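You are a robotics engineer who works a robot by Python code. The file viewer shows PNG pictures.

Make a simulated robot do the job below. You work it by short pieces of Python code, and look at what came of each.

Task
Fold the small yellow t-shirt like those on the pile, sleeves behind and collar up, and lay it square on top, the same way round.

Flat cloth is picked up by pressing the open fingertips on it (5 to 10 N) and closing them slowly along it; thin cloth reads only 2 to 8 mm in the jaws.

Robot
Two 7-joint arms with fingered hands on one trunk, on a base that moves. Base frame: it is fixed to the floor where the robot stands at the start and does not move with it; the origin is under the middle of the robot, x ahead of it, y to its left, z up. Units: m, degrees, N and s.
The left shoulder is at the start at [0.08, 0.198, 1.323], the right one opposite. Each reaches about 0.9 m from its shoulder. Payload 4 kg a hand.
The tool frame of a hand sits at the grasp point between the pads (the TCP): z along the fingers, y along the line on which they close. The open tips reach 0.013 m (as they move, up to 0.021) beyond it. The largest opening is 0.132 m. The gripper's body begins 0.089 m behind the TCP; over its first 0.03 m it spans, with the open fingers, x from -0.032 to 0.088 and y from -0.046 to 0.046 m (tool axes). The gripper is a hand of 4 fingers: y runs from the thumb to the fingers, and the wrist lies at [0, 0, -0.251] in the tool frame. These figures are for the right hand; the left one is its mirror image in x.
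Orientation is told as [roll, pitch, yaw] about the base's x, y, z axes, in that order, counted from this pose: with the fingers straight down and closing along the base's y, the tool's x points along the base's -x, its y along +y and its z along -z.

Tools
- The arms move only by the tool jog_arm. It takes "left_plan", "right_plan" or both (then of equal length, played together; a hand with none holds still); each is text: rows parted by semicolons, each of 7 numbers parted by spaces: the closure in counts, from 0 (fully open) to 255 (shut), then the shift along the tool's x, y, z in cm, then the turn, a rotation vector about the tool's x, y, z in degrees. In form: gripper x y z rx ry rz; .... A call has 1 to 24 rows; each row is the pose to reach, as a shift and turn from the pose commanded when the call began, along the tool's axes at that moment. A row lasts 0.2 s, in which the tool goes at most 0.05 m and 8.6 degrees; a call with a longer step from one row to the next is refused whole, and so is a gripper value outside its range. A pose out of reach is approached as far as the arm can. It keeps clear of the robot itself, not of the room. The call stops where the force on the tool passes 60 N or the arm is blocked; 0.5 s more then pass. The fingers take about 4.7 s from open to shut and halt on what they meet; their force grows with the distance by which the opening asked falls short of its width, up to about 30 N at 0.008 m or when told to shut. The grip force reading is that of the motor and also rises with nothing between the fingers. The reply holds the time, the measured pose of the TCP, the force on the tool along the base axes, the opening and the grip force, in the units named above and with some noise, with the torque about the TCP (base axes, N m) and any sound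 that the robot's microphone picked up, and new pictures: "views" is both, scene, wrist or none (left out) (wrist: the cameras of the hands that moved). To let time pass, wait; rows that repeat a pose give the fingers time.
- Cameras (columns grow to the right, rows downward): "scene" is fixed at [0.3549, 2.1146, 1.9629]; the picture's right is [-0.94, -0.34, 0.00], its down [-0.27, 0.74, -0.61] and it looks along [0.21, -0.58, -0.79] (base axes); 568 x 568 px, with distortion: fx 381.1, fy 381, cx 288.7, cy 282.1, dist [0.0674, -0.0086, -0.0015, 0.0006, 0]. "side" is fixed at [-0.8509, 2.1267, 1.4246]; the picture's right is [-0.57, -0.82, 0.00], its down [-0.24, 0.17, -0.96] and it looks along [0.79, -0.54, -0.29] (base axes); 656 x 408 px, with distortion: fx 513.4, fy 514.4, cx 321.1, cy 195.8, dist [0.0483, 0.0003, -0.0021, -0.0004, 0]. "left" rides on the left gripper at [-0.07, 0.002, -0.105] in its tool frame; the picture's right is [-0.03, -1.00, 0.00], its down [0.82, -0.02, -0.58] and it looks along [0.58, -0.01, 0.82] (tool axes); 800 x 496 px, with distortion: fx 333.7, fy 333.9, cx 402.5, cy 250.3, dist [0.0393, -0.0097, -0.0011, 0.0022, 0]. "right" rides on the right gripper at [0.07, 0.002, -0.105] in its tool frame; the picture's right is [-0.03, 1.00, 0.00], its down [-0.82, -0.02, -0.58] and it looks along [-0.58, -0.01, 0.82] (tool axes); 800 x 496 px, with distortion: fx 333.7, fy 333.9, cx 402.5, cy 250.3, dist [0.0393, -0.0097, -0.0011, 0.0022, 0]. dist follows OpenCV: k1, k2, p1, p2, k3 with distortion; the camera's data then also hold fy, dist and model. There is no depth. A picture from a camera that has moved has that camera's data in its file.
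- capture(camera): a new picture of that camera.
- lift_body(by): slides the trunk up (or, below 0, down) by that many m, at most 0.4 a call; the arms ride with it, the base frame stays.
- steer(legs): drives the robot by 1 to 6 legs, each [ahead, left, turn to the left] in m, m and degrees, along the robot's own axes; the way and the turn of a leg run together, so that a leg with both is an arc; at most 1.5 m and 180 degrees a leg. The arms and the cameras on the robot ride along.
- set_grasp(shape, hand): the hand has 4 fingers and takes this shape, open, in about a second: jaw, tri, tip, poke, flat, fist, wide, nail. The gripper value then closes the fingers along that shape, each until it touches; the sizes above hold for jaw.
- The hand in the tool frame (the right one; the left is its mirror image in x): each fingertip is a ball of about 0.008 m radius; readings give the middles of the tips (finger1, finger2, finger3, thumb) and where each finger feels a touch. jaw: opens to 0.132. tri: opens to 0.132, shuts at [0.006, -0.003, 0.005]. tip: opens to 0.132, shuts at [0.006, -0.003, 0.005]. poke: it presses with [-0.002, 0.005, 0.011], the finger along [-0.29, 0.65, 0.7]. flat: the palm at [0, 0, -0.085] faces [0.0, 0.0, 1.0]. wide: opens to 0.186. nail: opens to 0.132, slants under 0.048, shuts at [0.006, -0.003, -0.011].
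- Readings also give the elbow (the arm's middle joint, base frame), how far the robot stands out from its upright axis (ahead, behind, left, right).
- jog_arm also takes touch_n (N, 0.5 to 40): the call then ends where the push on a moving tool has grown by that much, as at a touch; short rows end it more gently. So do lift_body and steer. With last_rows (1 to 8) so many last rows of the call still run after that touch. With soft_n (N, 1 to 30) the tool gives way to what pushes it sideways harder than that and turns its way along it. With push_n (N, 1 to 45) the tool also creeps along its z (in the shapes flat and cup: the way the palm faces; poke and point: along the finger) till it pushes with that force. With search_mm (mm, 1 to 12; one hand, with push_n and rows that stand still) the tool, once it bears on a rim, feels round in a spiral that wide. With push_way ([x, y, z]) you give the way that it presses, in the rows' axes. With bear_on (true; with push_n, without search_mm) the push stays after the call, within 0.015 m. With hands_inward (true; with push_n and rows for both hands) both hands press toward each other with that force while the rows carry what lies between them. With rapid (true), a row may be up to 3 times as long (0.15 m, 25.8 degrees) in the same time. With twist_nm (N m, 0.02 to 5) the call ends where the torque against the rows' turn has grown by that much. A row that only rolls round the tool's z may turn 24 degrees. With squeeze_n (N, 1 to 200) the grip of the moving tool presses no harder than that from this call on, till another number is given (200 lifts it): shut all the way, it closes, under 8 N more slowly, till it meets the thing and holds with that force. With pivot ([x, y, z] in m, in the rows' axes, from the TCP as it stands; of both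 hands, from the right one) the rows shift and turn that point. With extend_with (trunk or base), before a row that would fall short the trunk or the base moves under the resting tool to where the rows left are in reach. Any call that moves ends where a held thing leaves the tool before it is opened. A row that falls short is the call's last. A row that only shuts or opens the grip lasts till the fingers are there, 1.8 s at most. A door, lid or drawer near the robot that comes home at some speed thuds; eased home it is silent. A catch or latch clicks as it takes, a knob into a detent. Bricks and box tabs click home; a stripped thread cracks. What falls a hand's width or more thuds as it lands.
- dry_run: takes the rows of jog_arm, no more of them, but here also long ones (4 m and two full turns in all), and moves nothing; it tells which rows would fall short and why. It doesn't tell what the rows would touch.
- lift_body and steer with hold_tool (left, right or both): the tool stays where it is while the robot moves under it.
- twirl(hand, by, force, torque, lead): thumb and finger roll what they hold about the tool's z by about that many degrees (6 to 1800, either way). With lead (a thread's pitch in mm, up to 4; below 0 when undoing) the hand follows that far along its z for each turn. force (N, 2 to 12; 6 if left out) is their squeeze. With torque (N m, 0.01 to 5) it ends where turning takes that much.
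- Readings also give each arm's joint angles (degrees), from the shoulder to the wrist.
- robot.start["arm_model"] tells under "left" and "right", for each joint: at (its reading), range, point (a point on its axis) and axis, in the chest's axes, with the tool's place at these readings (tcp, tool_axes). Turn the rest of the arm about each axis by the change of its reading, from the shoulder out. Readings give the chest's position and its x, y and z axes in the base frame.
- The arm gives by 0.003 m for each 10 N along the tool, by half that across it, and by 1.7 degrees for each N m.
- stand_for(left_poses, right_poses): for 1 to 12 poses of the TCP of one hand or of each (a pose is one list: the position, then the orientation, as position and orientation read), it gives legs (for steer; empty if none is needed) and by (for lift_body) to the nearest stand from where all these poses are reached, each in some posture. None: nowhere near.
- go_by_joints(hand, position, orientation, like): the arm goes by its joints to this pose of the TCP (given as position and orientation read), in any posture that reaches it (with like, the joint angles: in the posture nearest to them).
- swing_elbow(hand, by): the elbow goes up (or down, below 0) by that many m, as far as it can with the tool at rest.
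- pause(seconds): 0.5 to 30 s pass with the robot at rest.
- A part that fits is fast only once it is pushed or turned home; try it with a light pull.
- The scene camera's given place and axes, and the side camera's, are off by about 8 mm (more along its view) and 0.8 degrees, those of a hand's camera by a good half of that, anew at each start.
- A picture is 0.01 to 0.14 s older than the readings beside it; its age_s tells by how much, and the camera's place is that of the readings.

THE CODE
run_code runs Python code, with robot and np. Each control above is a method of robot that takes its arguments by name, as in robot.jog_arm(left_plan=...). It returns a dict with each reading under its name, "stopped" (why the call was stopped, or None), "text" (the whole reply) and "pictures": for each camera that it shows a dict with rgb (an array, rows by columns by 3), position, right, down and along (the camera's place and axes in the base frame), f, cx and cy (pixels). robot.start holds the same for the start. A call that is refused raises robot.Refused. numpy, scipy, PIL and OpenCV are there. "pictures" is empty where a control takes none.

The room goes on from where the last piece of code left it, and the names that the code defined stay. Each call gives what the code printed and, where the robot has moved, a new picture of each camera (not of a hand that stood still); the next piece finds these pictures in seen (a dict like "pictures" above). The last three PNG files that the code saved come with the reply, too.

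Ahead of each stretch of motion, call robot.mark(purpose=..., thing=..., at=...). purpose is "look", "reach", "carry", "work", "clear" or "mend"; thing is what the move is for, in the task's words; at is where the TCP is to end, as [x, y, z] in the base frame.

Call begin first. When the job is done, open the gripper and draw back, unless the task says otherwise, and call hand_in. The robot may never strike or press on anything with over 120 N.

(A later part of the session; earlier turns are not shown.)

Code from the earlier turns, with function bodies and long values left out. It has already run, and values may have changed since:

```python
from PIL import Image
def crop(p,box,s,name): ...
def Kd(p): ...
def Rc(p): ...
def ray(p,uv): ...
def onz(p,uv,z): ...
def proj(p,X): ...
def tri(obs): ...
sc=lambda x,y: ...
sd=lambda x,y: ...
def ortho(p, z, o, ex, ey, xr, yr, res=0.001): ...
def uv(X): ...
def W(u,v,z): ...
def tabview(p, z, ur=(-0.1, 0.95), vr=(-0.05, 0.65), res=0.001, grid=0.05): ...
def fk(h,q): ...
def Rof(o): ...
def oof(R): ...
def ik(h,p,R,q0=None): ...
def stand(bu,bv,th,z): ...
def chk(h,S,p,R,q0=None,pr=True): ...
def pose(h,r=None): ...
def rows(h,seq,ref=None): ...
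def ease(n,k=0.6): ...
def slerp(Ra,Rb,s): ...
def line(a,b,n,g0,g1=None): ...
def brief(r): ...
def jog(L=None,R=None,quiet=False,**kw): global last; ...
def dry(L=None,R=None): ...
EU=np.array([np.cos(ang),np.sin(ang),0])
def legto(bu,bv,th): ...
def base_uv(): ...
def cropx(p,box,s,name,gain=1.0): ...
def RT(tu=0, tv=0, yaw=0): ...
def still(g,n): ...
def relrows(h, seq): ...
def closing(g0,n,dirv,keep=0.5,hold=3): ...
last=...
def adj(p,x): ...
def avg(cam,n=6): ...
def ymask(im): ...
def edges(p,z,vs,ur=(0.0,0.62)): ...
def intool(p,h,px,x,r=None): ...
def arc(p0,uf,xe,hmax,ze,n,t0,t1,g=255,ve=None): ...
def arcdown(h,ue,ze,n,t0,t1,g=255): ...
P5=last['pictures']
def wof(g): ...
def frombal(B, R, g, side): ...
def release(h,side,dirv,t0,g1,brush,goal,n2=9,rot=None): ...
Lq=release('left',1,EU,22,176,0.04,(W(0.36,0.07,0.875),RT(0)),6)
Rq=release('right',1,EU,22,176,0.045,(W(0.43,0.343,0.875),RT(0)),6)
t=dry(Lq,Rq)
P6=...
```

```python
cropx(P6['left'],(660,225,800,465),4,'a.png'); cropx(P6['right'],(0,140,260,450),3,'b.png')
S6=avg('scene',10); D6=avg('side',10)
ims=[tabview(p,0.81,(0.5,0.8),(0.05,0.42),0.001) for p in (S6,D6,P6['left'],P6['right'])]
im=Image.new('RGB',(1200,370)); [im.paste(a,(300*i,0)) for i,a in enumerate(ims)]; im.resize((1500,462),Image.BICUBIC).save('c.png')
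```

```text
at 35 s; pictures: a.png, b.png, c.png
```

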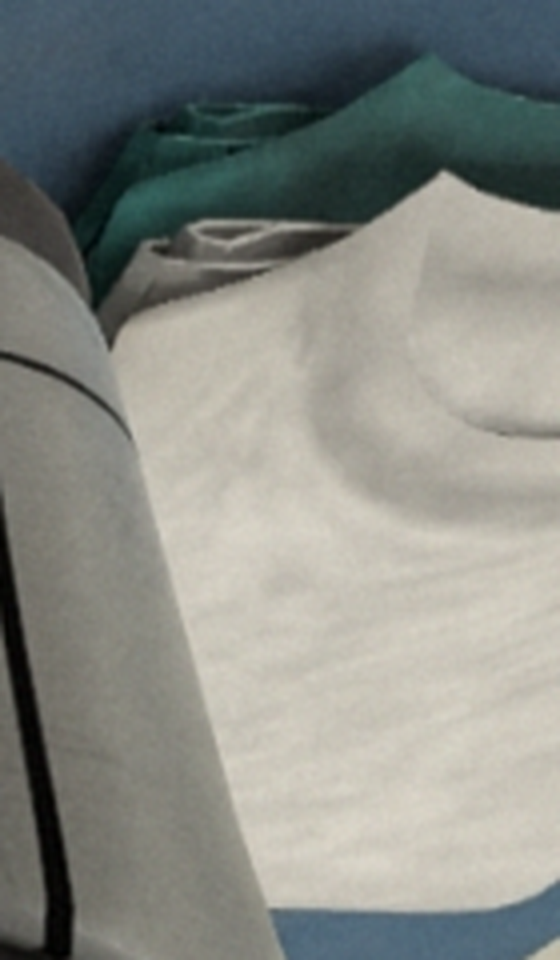

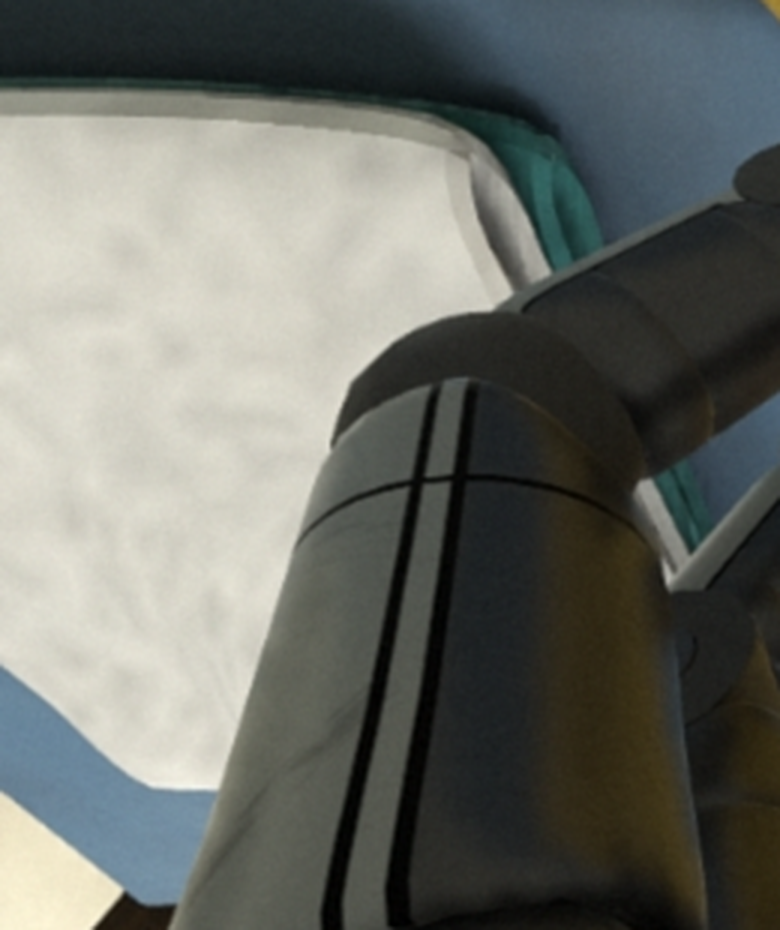

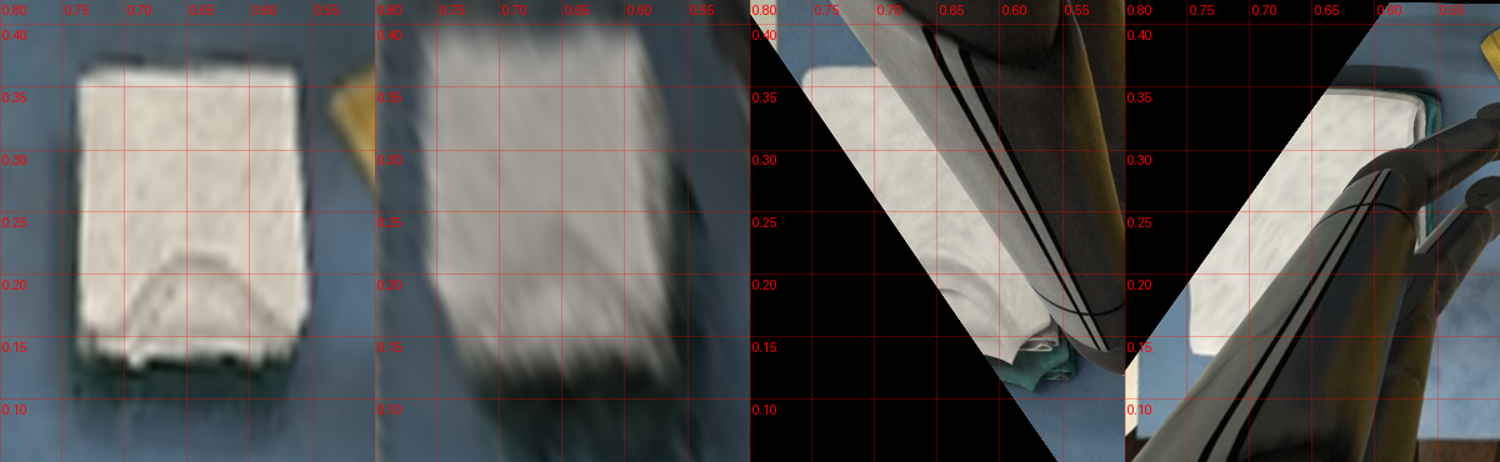

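```python
robot.mark(purpose='reach',thing='small yellow t-shirt (far sleeve and hem corner)',at=W(0.486,0.345,0.796).tolist())
last=robot.lift_body(by=-0.2,hold_tool='both'); brief(last); print([l for l in last['text'].split('\n') if 'reach' in l or 'elbow' in l])
Lq=line(pose('left'),(W(0.412,0.072,0.801),RT(0.3)),7,176,176)
Rq=line(pose('right'),(W(0.486,0.345,0.801),RT(0.3)),7,176,167)
print(dry(Lq+[(176,W(0.412,0.072,0.788),RT(0.3))],Rq+[(167,W(0.486,0.345,0.788),RT(0.3))]))
```

```text
t 37.7 stopped None base [0.2313, -0.013, 34.6] chest [0.2362, -0.0129, 1.275] out [0.72, 0.28, 0.28, 0.38]
  left uv [0.3604 0.0703 0.8762] o [0.1, 0.2, 113.8] F [0.2, 0.9, 0.8] w 0.0401 g 0.1 q [-20.0, 40.1, 22.9, 38.8, 135.0, 127.2, -36.1]
  right uv [0.4301 0.3435 0.8759] o [0.1, 0.1, 114.1] F [-0.3, 0.2, -0.5] w 0.0407 g 0.1 q [8.7, 33.7, 34.7, 32.6, 135.5, 125.9, -42.4]
['left_elbow: [0.45, 0.263, 1.103]', 'right_elbow: [0.646, -0.0159, 1.107]', 'right hand out of reach, approached as far as the arm can: row 1']
left hand would fall short: row 5, 6, 7, 8 (row 5: the arm is stretched; short by 0.01 m and 0.0 degrees; the last pose is in reach with the trunk moved by -0.1 m; with extend_with the robot looks for a place from which the rows are in reach)
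right hand would fall short: row 6, 7, 8 (row 6: the arm is stretched; short by 0.014 m and 0.0 degrees; the last pose is in reach with the trunk moved by -0.1 m; with extend_with the robot looks for a place from which the rows are in reach)
left fingertips at the last pose, as now bent (base frame): [[0.764, 0.365, 0.783], [0.779, 0.333, 0.783], [0.831, 0.356, 0.783], [0.816, 0.388, 0.782]]
right fingertips at the last pose, as now bent (base frame): [[0.958, 0.114, 0.783], [0.943, 0.147, 0.783], [0.995, 0.17, 0.783], [1.009, 0.136, 0.783]]
at 38 s; pictures: scene, side
```

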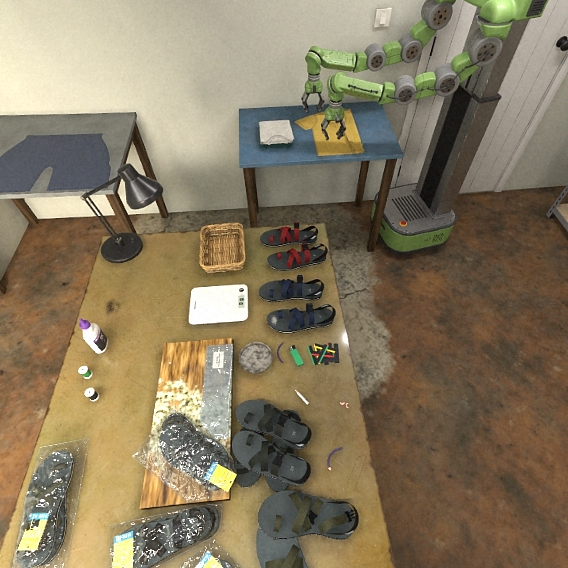

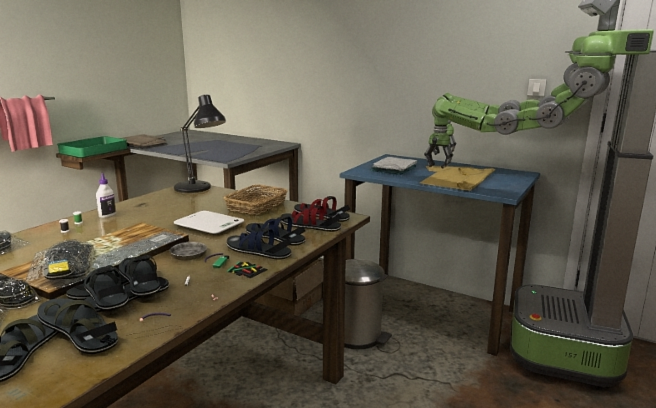

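```python
Lq=line(pose('left'),(W(0.412,0.072,0.955),RT(0.3)),6,176,176)
Rq=line(pose('right'),(W(0.486,0.345,0.955),RT(0.3)),6,176,167)
t=dry(Lq,Rq); print(t.split('\n')[0])
if t.startswith('every'):
    r=jog(Lq,Rq,views='both'); P7=r['pictures']
    tabview(P7['left'],0.783,(0.1,0.8),(0,0.6),0.001).save('a.png'); tabview(P7['right'],0.783,(0.1,0.8),(0,0.6),0.001).save('b.png')
    tabview(P7['left'],0.0,(-0.2,0.9),(-0.7,0.2),0.001).save('c.png')
```

```text
every row is in reach
t 40.1 stopped None base [0.2313, -0.013, 34.6] chest [0.2368, -0.0126, 1.275] out [0.77, 0.28, 0.28, 0.39]
  left uv [0.4117 0.0721 0.9546] o [0.3, 0.2, 113.8] F [-0.3, 0.1, -1.3] w 0.0401 g 0.0 q [-19.5, 65.4, 9.7, 23.9, 137.6, 122.9, -34.1]
  right uv [0.4856 0.3445 0.954 ] o [0.4, 0.1, 114.1] F [-1.6, 0.6, -0.1] w 0.0441 g 0.0 q [8.9, 60.3, 18.9, 20.0, 137.1, 123.3, -41.0]
at 40 s; pictures: scene, right, left, side, a.png, b.png, c.png
```

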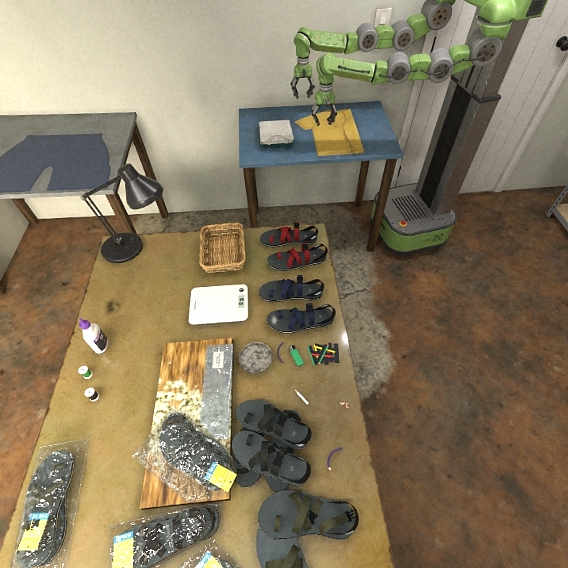

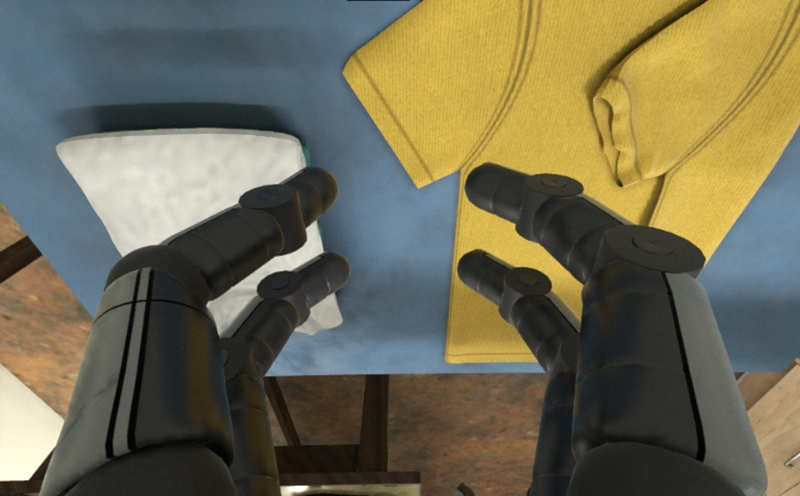

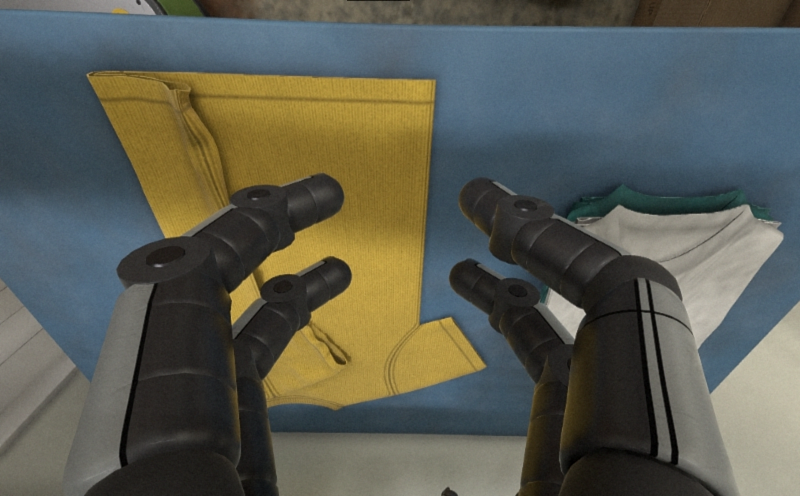

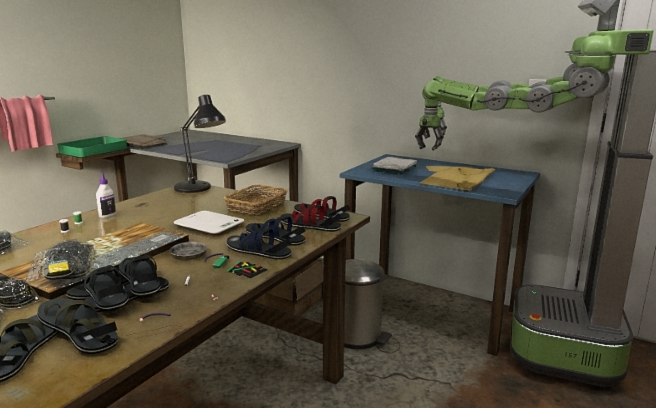

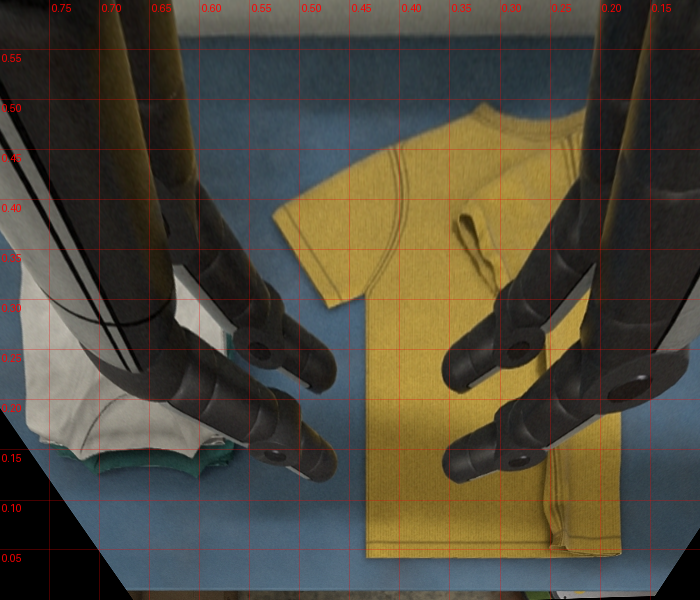

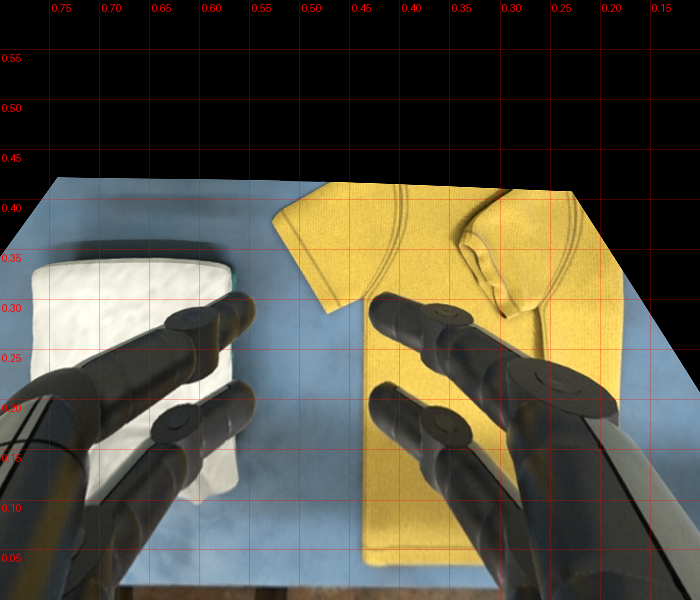

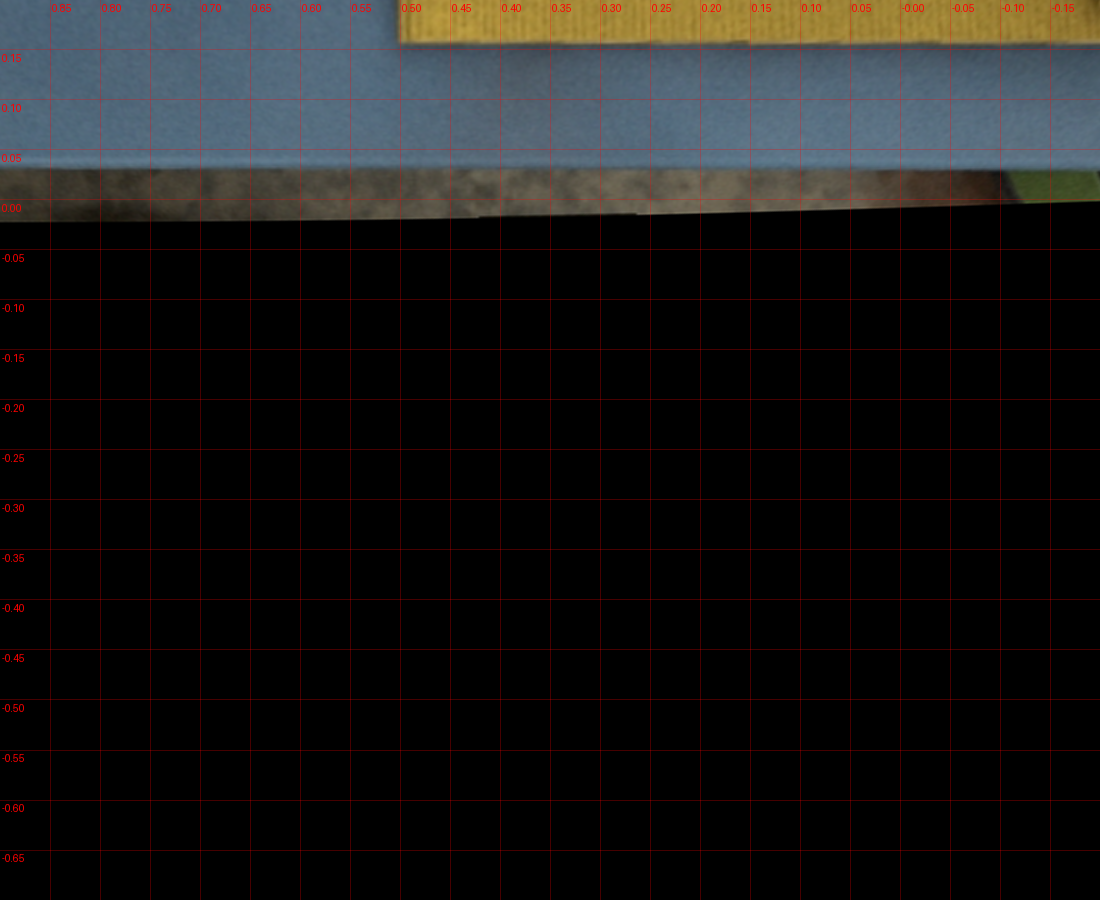

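```python
last=robot.lift_body(by=-0.148); brief(last)
Lq=line(pose('left'),(W(0.412,0.072,0.799),RT(0.3)),2,176,176)
Rq=line(pose('right'),(W(0.486,0.345,0.799),RT(0.3)),2,167,167)
def arc2(p0,uf,xe,hmax,ze,n,t0,t1,g=255):
    u0,v0,z0=uv(p0); x0=u0-uf; out=[]
    for s in ease(n,0.5):
        ph=np.pi*s; c=np.cos(ph); x=x0*c if c>0 else -xe*c
        z=z0+(ze-z0)*s+hmax*np.sin(ph)**1.15
        out.append((g,W(uf+x,v0,z),RT(t0+(t1-t0)*np.clip((s-0.2)/0.7,0,1))))
    return out
La=[(176,W(0.412,0.072,0.790),RT(0.3))]+arc2(W(0.395,0.072,0.793),0.356,-0.045,0.042,0.808,18,0,-22)
Ra=[(167,W(0.486,0.345,0.790),RT(0.3))]+arc2(W(0.465,0.345,0.793),0.353,-0.112,0.088,0.812,18,0,-22)
print(dry(Lq+La,Rq+Ra))
```

```text
t 42.4 stopped None base [0.2313, -0.013, 34.6] chest [0.236, -0.013, 1.1284] out [0.77, 0.28, 0.28, 0.39]
  left uv [0.4111 0.0723 0.808 ] o [0.3, 0.1, 113.7] F [0.1, 0.5, 0.3] w 0.0401 g 0.1 q [-19.5, 65.7, 9.0, 24.2, 137.6, 122.9, -34.1]
  right uv [0.4854 0.3444 0.8076] o [0.3, 0.1, 114.0] F [-0.7, 0.2, -0.4] w 0.0441 g 0.0 q [8.9, 60.5, 18.4, 20.2, 137.1, 123.2, -41.0]
every row is in reach
left fingertips at the last pose, as now bent (base frame): [[0.676, 0.326, 0.792], [0.691, 0.294, 0.792], [0.74, 0.315, 0.813], [0.724, 0.348, 0.812]]
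right fingertips at the last pose, as now bent (base frame): [[0.736, 0.015, 0.796], [0.722, 0.048, 0.796], [0.773, 0.07, 0.818], [0.787, 0.038, 0.818]]
at 42 s; pictures: scene, right, left, side
```

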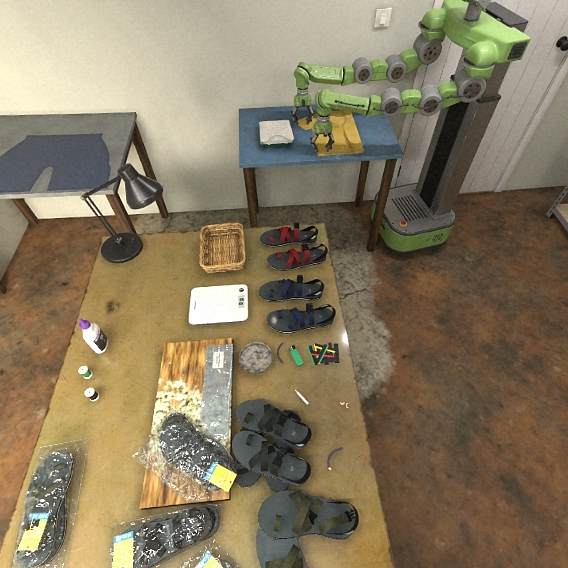

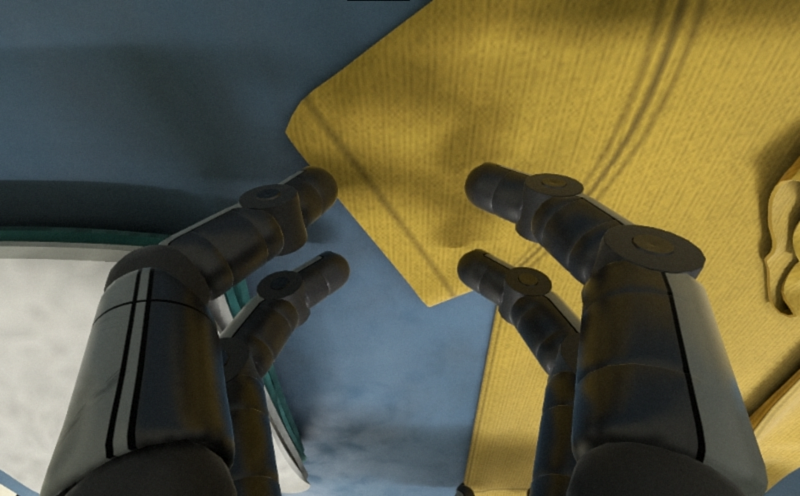

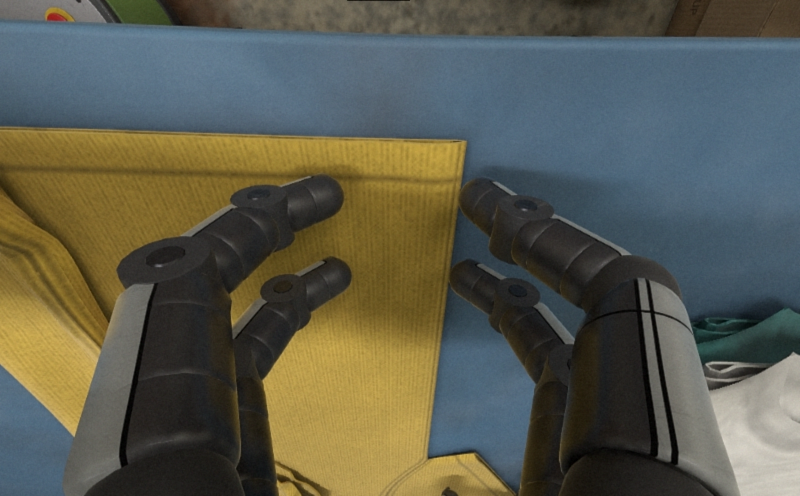

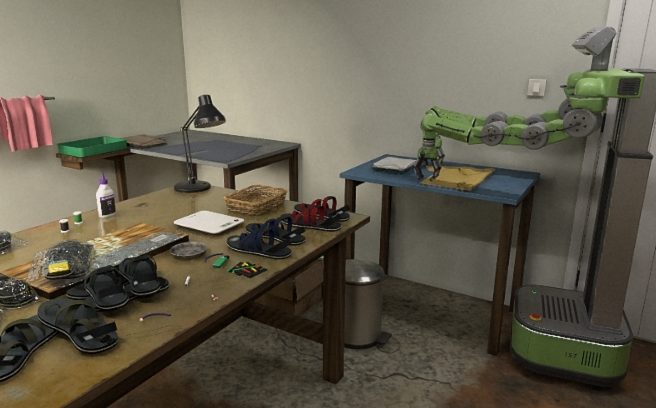

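```python
gl,gr=176,167
r=jog(Lq,Rq,quiet=True)
last=robot.jog_arm(left_plan=still(gl,6),right_plan=still(gr,6),push_n=7,views='none'); brief(last); print(last.get('left_touch'),last.get('right_touch'))
if min(last['right_contact_force'][2],last['left_contact_force'][2])<4.5:
    last=robot.jog_arm(left_plan=still(gl,3),right_plan=still(gr,3),push_n=7,views='none'); brief(last); print(last.get('left_touch'),last.get('right_touch'))
if min(last['right_contact_force'][2],last['left_contact_force'][2])>4:
    last=robot.jog_arm(left_plan=relrows('left',closing(gl,11,-EU)),right_plan=relrows('right',closing(gr,11,-EU)),push_n=7,views='both'); brief(last)
    P8=last['pictures']; cropx(P8['left'],(300,110,520,340),4,'a.png'); cropx(P8['right'],(280,0,520,340),3,'b.png')
    S=avg('scene'); edges(S,0.787,[0.05,0.1,0.15,0.25,0.3,0.39,0.45],(0,0.555)); tabview(S,0.787,(0,0.6),(0,0.6)).save('c.png')
```

```text
t 45.0 stopped None base [0.2313, -0.013, 34.6] chest [0.2343, -0.0138, 1.1285] out [0.77, 0.28, 0.28, 0.39]
  left uv [0.4112 0.0715 0.7951] o [0.5, 0.2, 114.3] F [1.1, 0.6, 7.9] w 0.0401 g 0.1 q [-19.4, 67.9, 4.8, 23.5, 139.8, 119.2, -31.5]
  right uv [0.4863 0.3453 0.7954] o [0.1, 0.3, 114.0] F [0.0, 0.5, 7.3] w 0.0454 g 0.1 q [8.9, 61.7, 15.0, 20.7, 138.7, 120.3, -39.3]
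None None
t 48.2 stopped None base [0.2313, -0.013, 34.6] chest [0.2345, -0.0136, 1.1285] out [0.74, 0.28, 0.28, 0.39]
  left uv [0.3944 0.0714 0.7926] o [0.0, 0.0, 114.2] F [3.4, 3.0, 6.8] w 0.0107 g 29.5 q [-19.7, 55.5, 16.8, 29.9, 134.5, 127.7, -36.4]
  right uv [0.4658 0.3452 0.7918] o [-0.2, 0.3, 114.1] F [2.1, 0.2, 7.4] w 0.0149 g 29.3 q [8.9, 49.1, 28.0, 25.0, 134.4, 127.2, -43.5]
v 0.05 u from 0.206 to 0.399
v 0.1 u from 0.203 to 0.347
v 0.15 u from 0.200 to 0.413
v 0.25 u from 0.199 to 0.438
v 0.3 u from 0.197 to 0.474
v 0.39 u from 0.063 to 0.471
v 0.45 u from 0.005 to 0.400
at 48 s; pictures: scene, right, left, side, a.png, b.png, c.png
```

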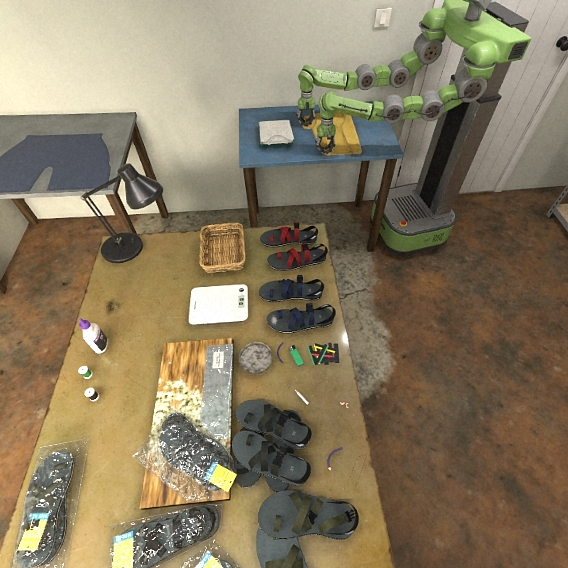

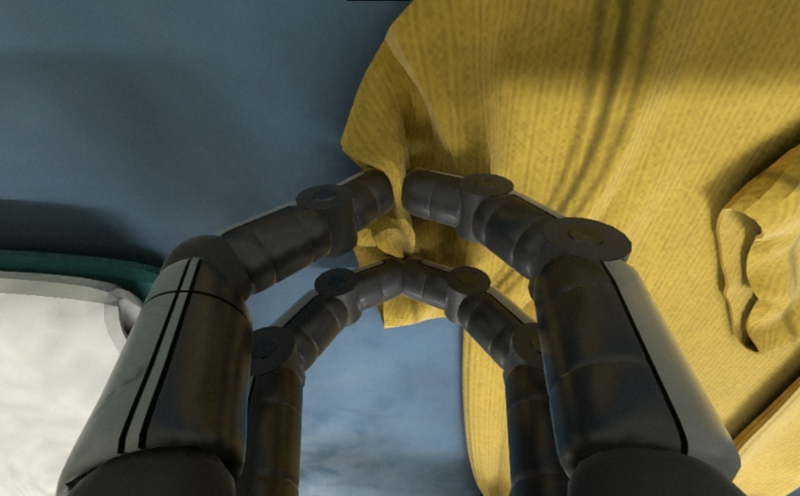

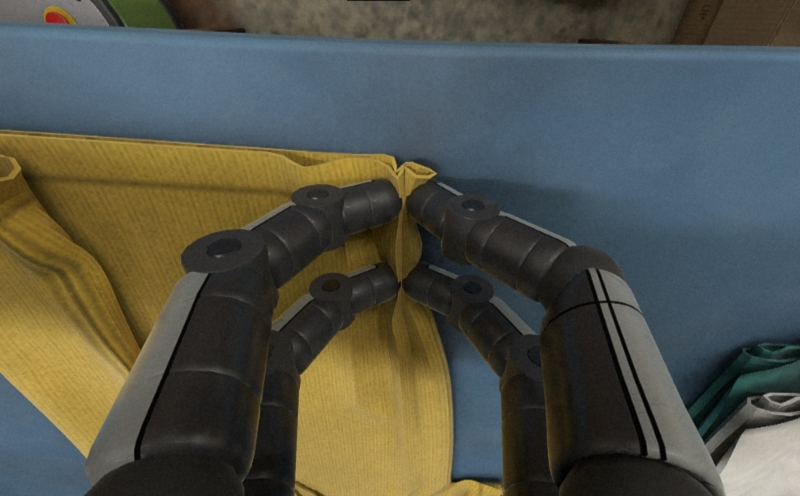

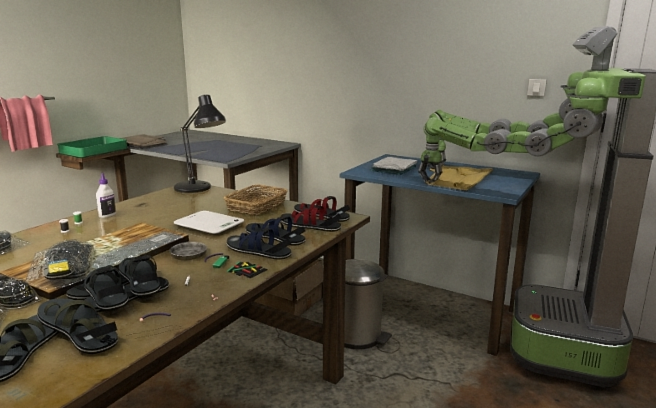

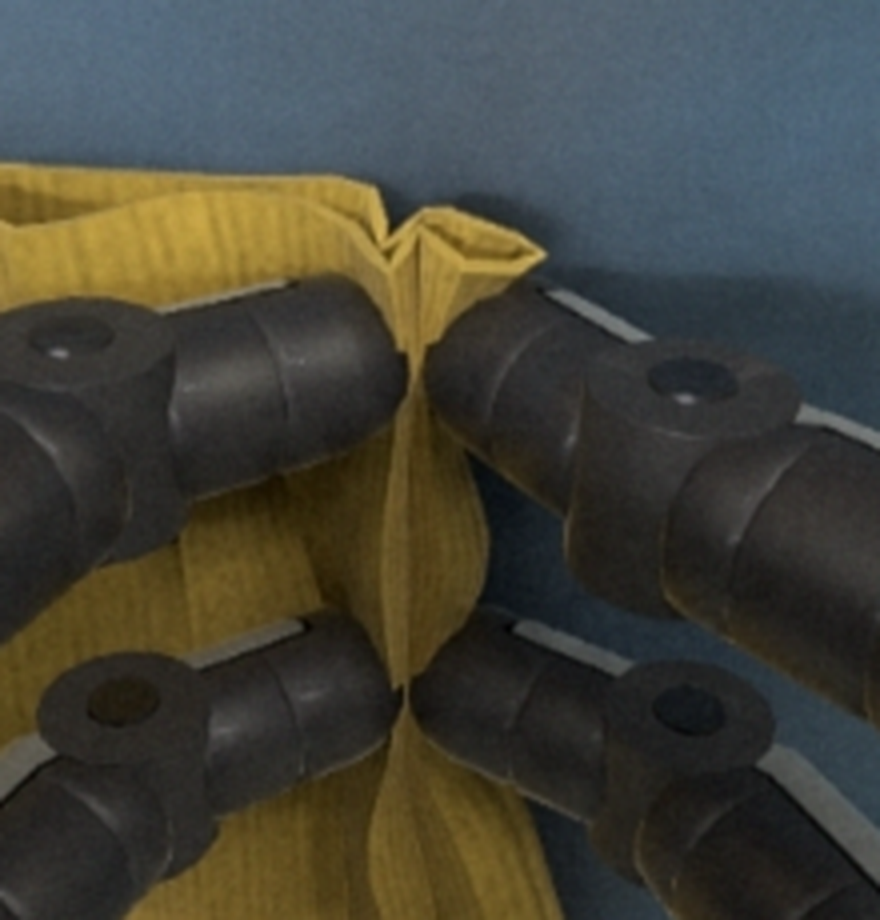

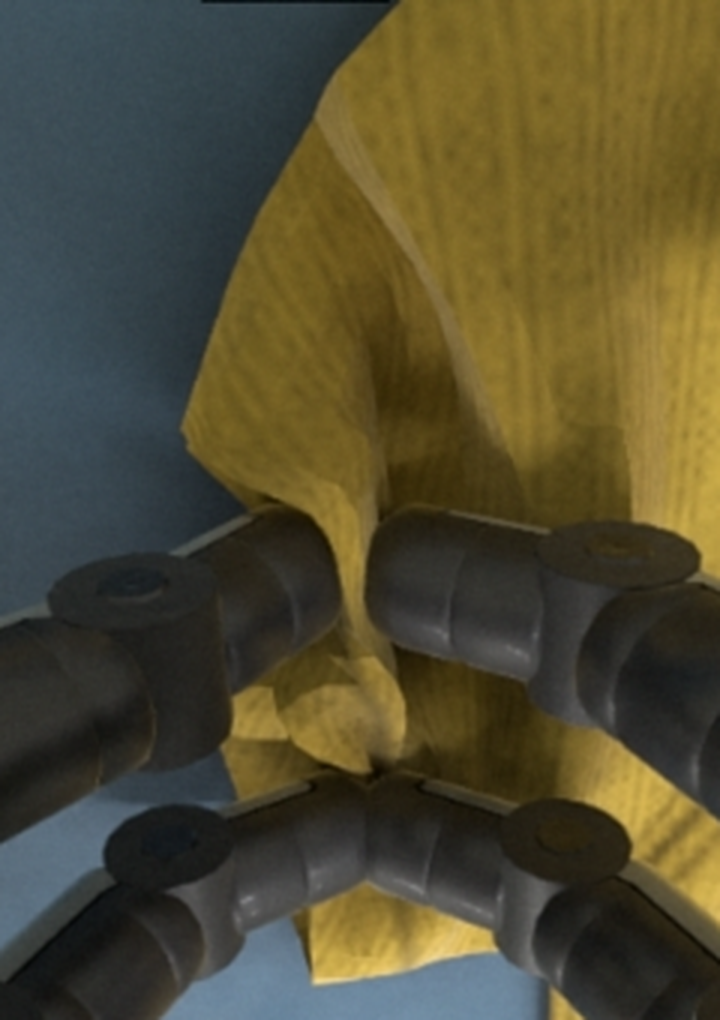

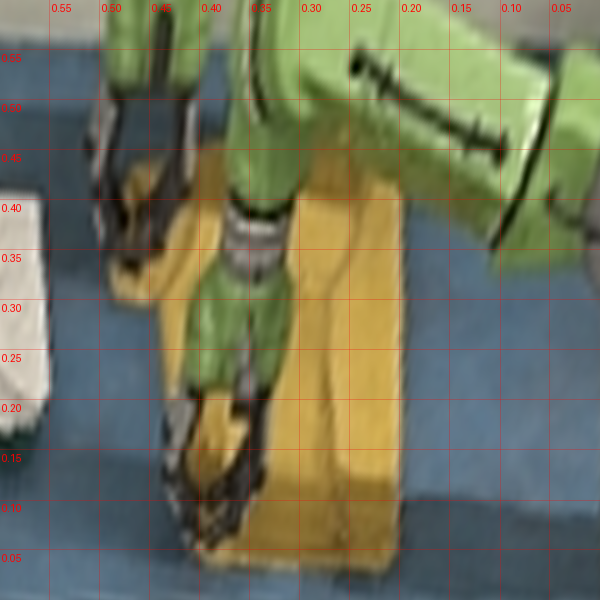

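```python
for px in [(2,372),(45,412),(85,455)]: print('fold1',uv(onz(P8['left'],px,0.786)))
for px in [(2,130),(150,141),(280,150),(380,154)]: print('hem',uv(onz(P8['left'],px,0.782)))
for px in [(448,370),(455,420),(453,478)]: print('side',uv(onz(P8['left'],px,0.783)))
print('cuff1 now',uv(onz(P8['right'],(722,210),0.805)),'before',uv(onz(P6['right'],(558,130),0.805)),uv(onz(P7['right'],(594,96),0.805)))
edges(S6,0.787,[0.05,0.1,0.15,0.25,0.3,0.39,0.45],(0.1,0.555))
```

```text
fold1 [0.1837 0.1656 0.786 ]
fold1 [0.1838 0.2047 0.786 ]
fold1 [0.1799 0.2594 0.786 ]
hem [0.2605 0.0384 0.782 ]
hem [0.3074 0.0402 0.782 ]
hem [0.3508 0.0416 0.782 ]
hem [0.3857 0.042  0.782 ]
side [0.4225 0.164  0.783 ]
side [0.4324 0.2162 0.783 ]
side [0.4405 0.3015 0.783 ]
cuff1 now [0.3706 0.3628 0.805 ] before [0.3514 0.3616 0.805 ] [0.3526 0.3614 0.805 ]
v 0.05 u from 0.194 to 0.440
v 0.1 u from 0.191 to 0.440
v 0.15 u from 0.190 to 0.440
v 0.25 u from 0.189 to 0.440
v 0.3 u from 0.188 to 0.487
v 0.39 u from 0.190 to 0.518
v 0.45 u from 0.189 to 0.406
at 48 s; pictures: none, as the robot has not moved
```

```python
tabview(P8['left'],0.785,(0.1,0.55),(0,0.45),0.0006,0.02).save('a.png'); tabview(P8['right'],0.785,(0.2,0.6),(0.1,0.45),0.0006,0.02).save('b.png')
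cropx(P8['left'],(0,100,200,496),2,'c.png')
```

```text
at 48 s; pictures: a.png, b.png, c.png
```

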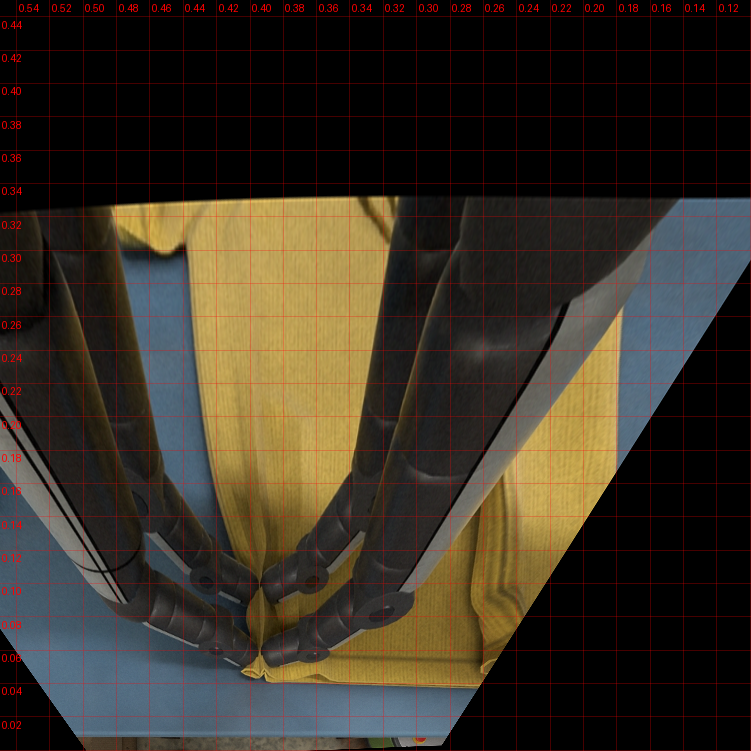

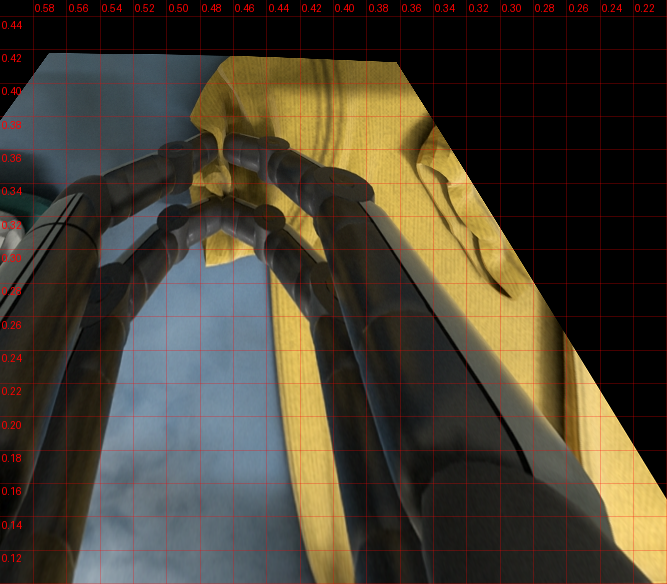

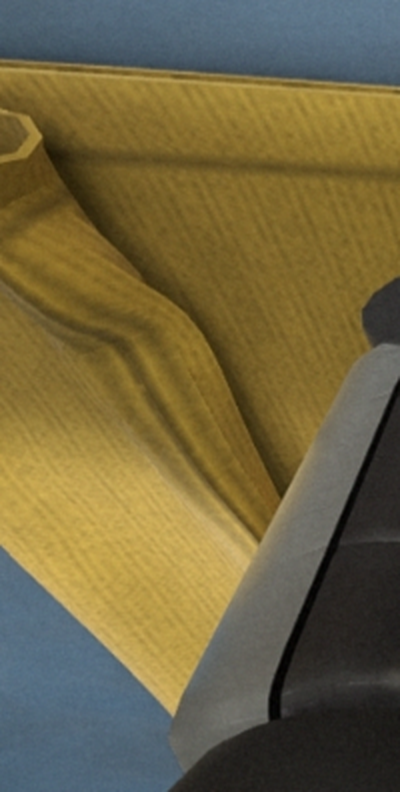

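```python
Lq=arc2(pose('left')[0],0.367,-0.033,0.036,0.805,18,0,-22)
Rq=arc2(pose('right')[0],0.360,-0.123,0.095,0.813,18,0,-22)
print(np.array([np.r_[uv(a[1]),uv(b[1])] for a,b in zip(Lq,Rq)])[[0,4,8,12,17]])
t=dry(Lq,Rq); print(t.split('\n')[0])
if t.startswith('every'):
    robot.mark(purpose='work',thing='small yellow t-shirt (fold second side and sleeve in)',at=W(0.237,0.345,0.813).tolist())
    r=jog(Lq,Rq,views='both'); P9=r['pictures']
    tabview(P9['left'],0.787,(0.1,0.55),(0,0.45),0.0006,0.02).save('a.png'); tabview(P9['right'],0.787,(0.1,0.55),(0,0.45),0.0006,0.02).save('b.png')
    crop(avg('side'),(380,125,550,215),6,'c.png')
```

```text
[[0.3942 0.0714 0.7955 0.4652 0.3452 0.7991]
 [0.3876 0.0714 0.8176 0.4397 0.3452 0.8552]
 [0.367  0.0714 0.8348 0.36   0.3452 0.8974]
 [0.3421 0.0714 0.8244 0.2673 0.3452 0.8668]
 [0.334  0.0714 0.805  0.237  0.3452 0.813 ]]
every row is in reach
t 51.8 stopped stopped in row 16 (right hand): the arm was blocked (arm near the robot's body); the commanded pose is now the measured one base [0.2313, -0.013, 34.6] chest [0.2347, -0.0136, 1.1251] out [0.65, 0.28, 0.29, 0.34]
  left uv [0.3361 0.0713 0.8139] o [-19.9, -0.2, 114.2] F [0.5, 0.1, 0.4] w 0.0105 g 29.9 q [-22.5, 12.1, 49.3, 62.4, 127.9, 131.3, -37.8]
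  right uv [0.2506 0.3452 0.8459] o [-20.0, -0.5, 114.0] F [-0.1, -0.7, -0.5] w 0.0145 g 30.1 q [7.6, -35.3, 84.5, 82.8, 120.5, 146.3, -55.9]
at 52 s; pictures: scene, right, left, side, a.png, b.png, c.png
```

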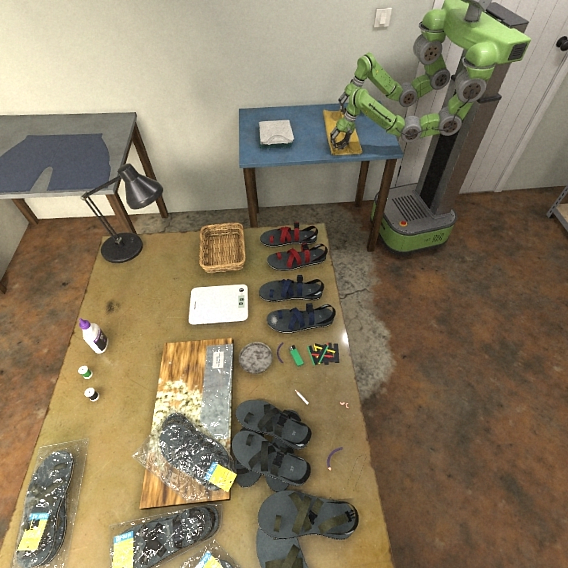

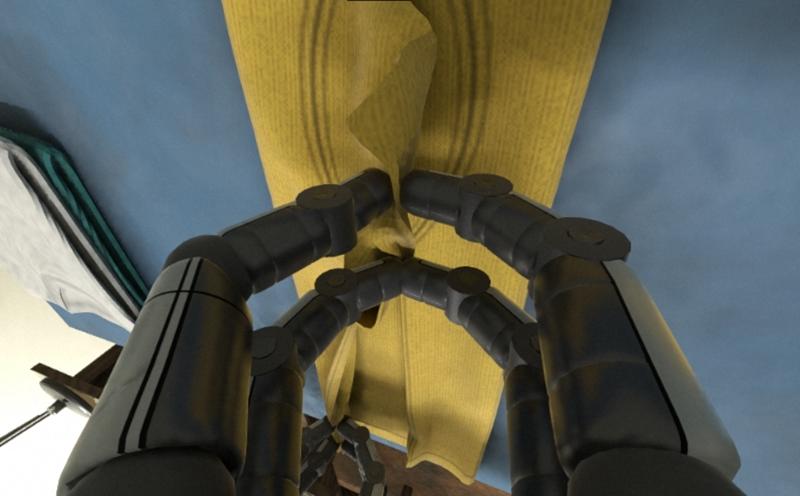

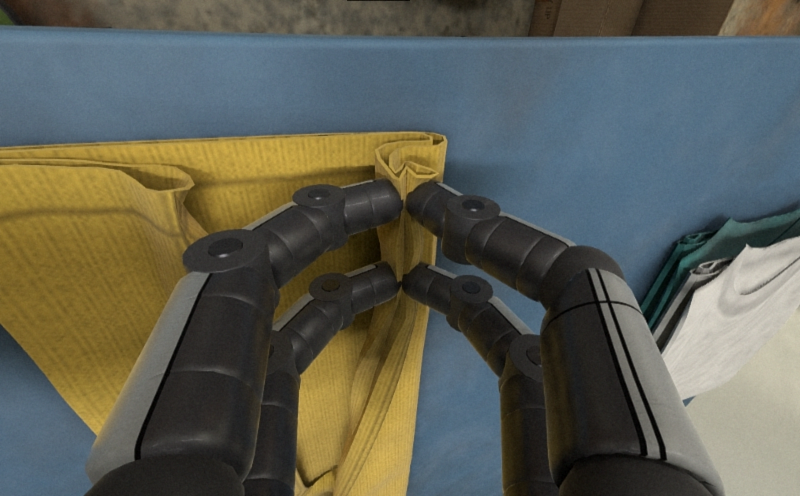

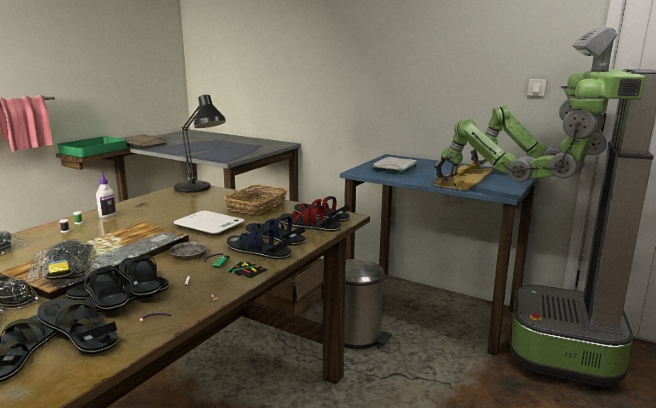

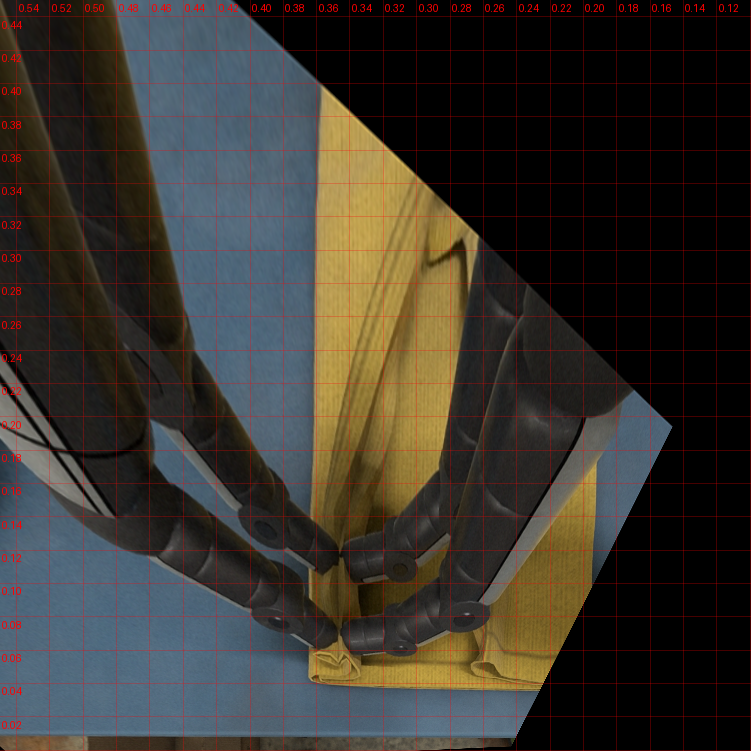

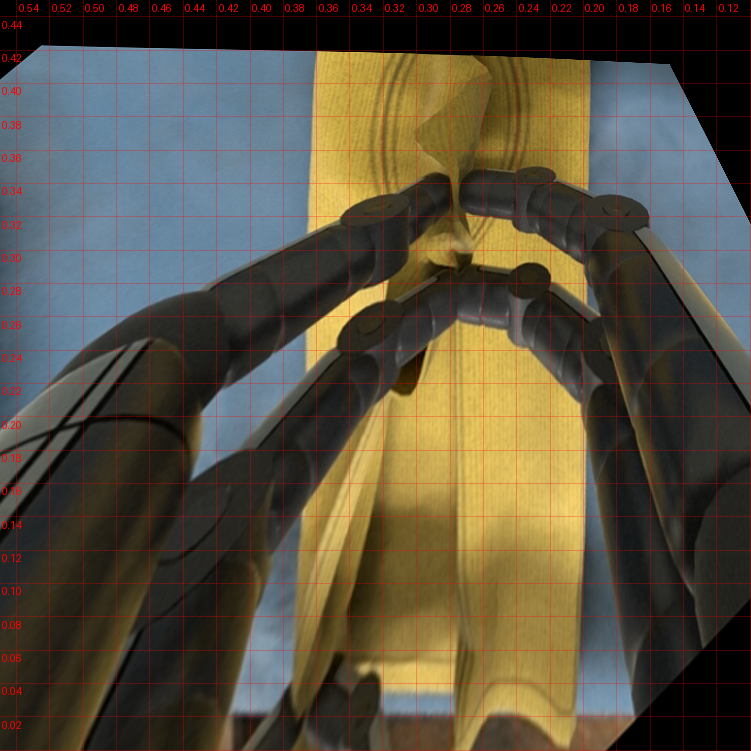

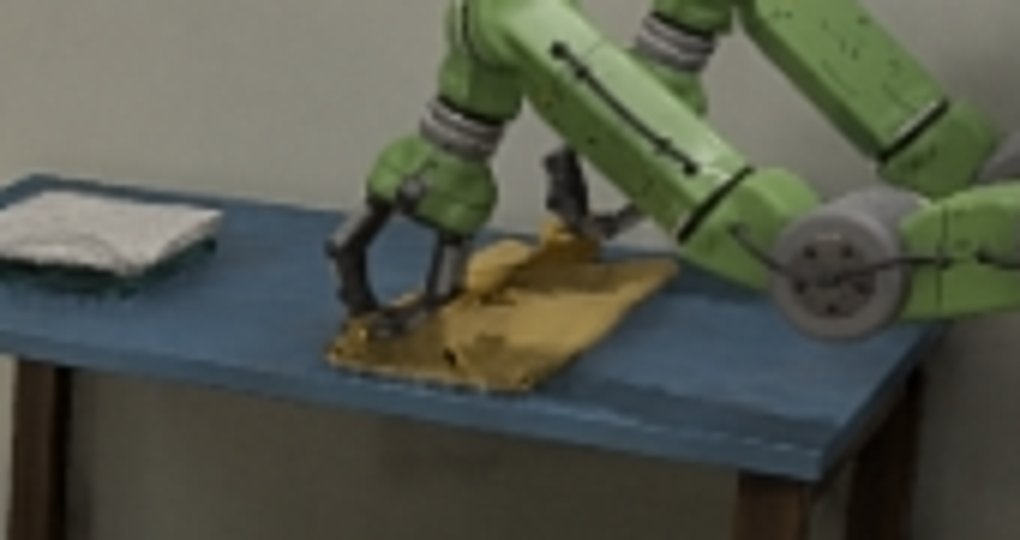

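```python
print(last['text'])
def joints(h,r=None):
    r=r or last; a,b,pts=fk(h,r[h+'_joint angles']); Rb=np.array(r['chest axes']).T; c=np.array(r['chest position'])
    return np.array([uv(Rb@x+c) for x in pts])
print(joints('left').round(3)); print(joints('right').round(3))
```

```text
t: 51.8
left_position: [0.728, 0.3306, 0.8139]
left_orientation: [-19.9, -0.2, 114.2]
left_contact_force: [0.5, 0.1, 0.4]
left_ft_torque: [-0.26, 0.06, 0.06]
left_width: 0.0105
left_grasp_force: 29.9
left_shape: jaw
left_fingertips: [[-0.0181, 0.0076, 0.0018], [0.0182, 0.0067, 0.002], [0.0179, -0.0087, 0.0032], [-0.0181, -0.0092, 0.0034]]
left_joint angles: [-22.5, 12.1, 49.3, 62.4, 127.9, 131.3, -37.8]
left_elbow: [0.38, 0.236, 0.912]
right_position: [0.7613, 0.0456, 0.8459]
right_orientation: [-20.0, -0.5, 114.0]
right_contact_force: [-0.1, -0.7, -0.5]
right_ft_torque: [0.14, 0.08, 0.18]
right_width: 0.0145
right_grasp_force: 30.1
right_shape: jaw
right_fingertips: [[0.0174, 0.0056, 0.0018], [-0.0179, 0.0045, 0.0002], [-0.0177, -0.0053, 0.0006], [0.0188, -0.0092, 0.0026]]
right_joint angles: [7.6, -35.3, 84.5, 82.8, 120.5, 146.3, -55.9]
right_elbow: [0.4579, -0.107, 0.906]
left joints allow a turn about the tool's z of: [140.0, -220.0]
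right joints allow a turn about the tool's z of: [240.0, 0.0]
trunk travel left (down, up): [-0.535, 0.305]
robot x, y, heading: [0.2313, -0.013, 34.6]
stands out: [0.65, 0.28, 0.29, 0.34]
chest position: [0.2347, -0.0136, 1.1251]
chest axes: [[0.8214, 0.5704, -0.0027], [-0.5704, 0.8214, 0.0007], [0.0026, 0.0009, 1.0]]
stops so far: 2
stopped in row 16 (right hand): the arm was blocked (arm near the robot's body); the commanded pose is now the measured one
[[-0.213 -0.024  1.225]
 [-0.214 -0.024  1.125]
 [-0.18  -0.017  0.961]
 [-0.019  0.017  0.912]
 [ 0.081  0.037  0.936]
 [ 0.25   0.073  1.051]
 [ 0.274  0.072  0.985]]
[[-0.14   0.365  1.225]
 [-0.14   0.364  1.125]
 [-0.237  0.37   0.988]
 [-0.087  0.361  0.905]
 [ 0.01   0.356  0.944]
 [ 0.164  0.348  1.082]
 [ 0.188  0.347  1.016]]
at 52 s; pictures: none, as the robot has not moved
```

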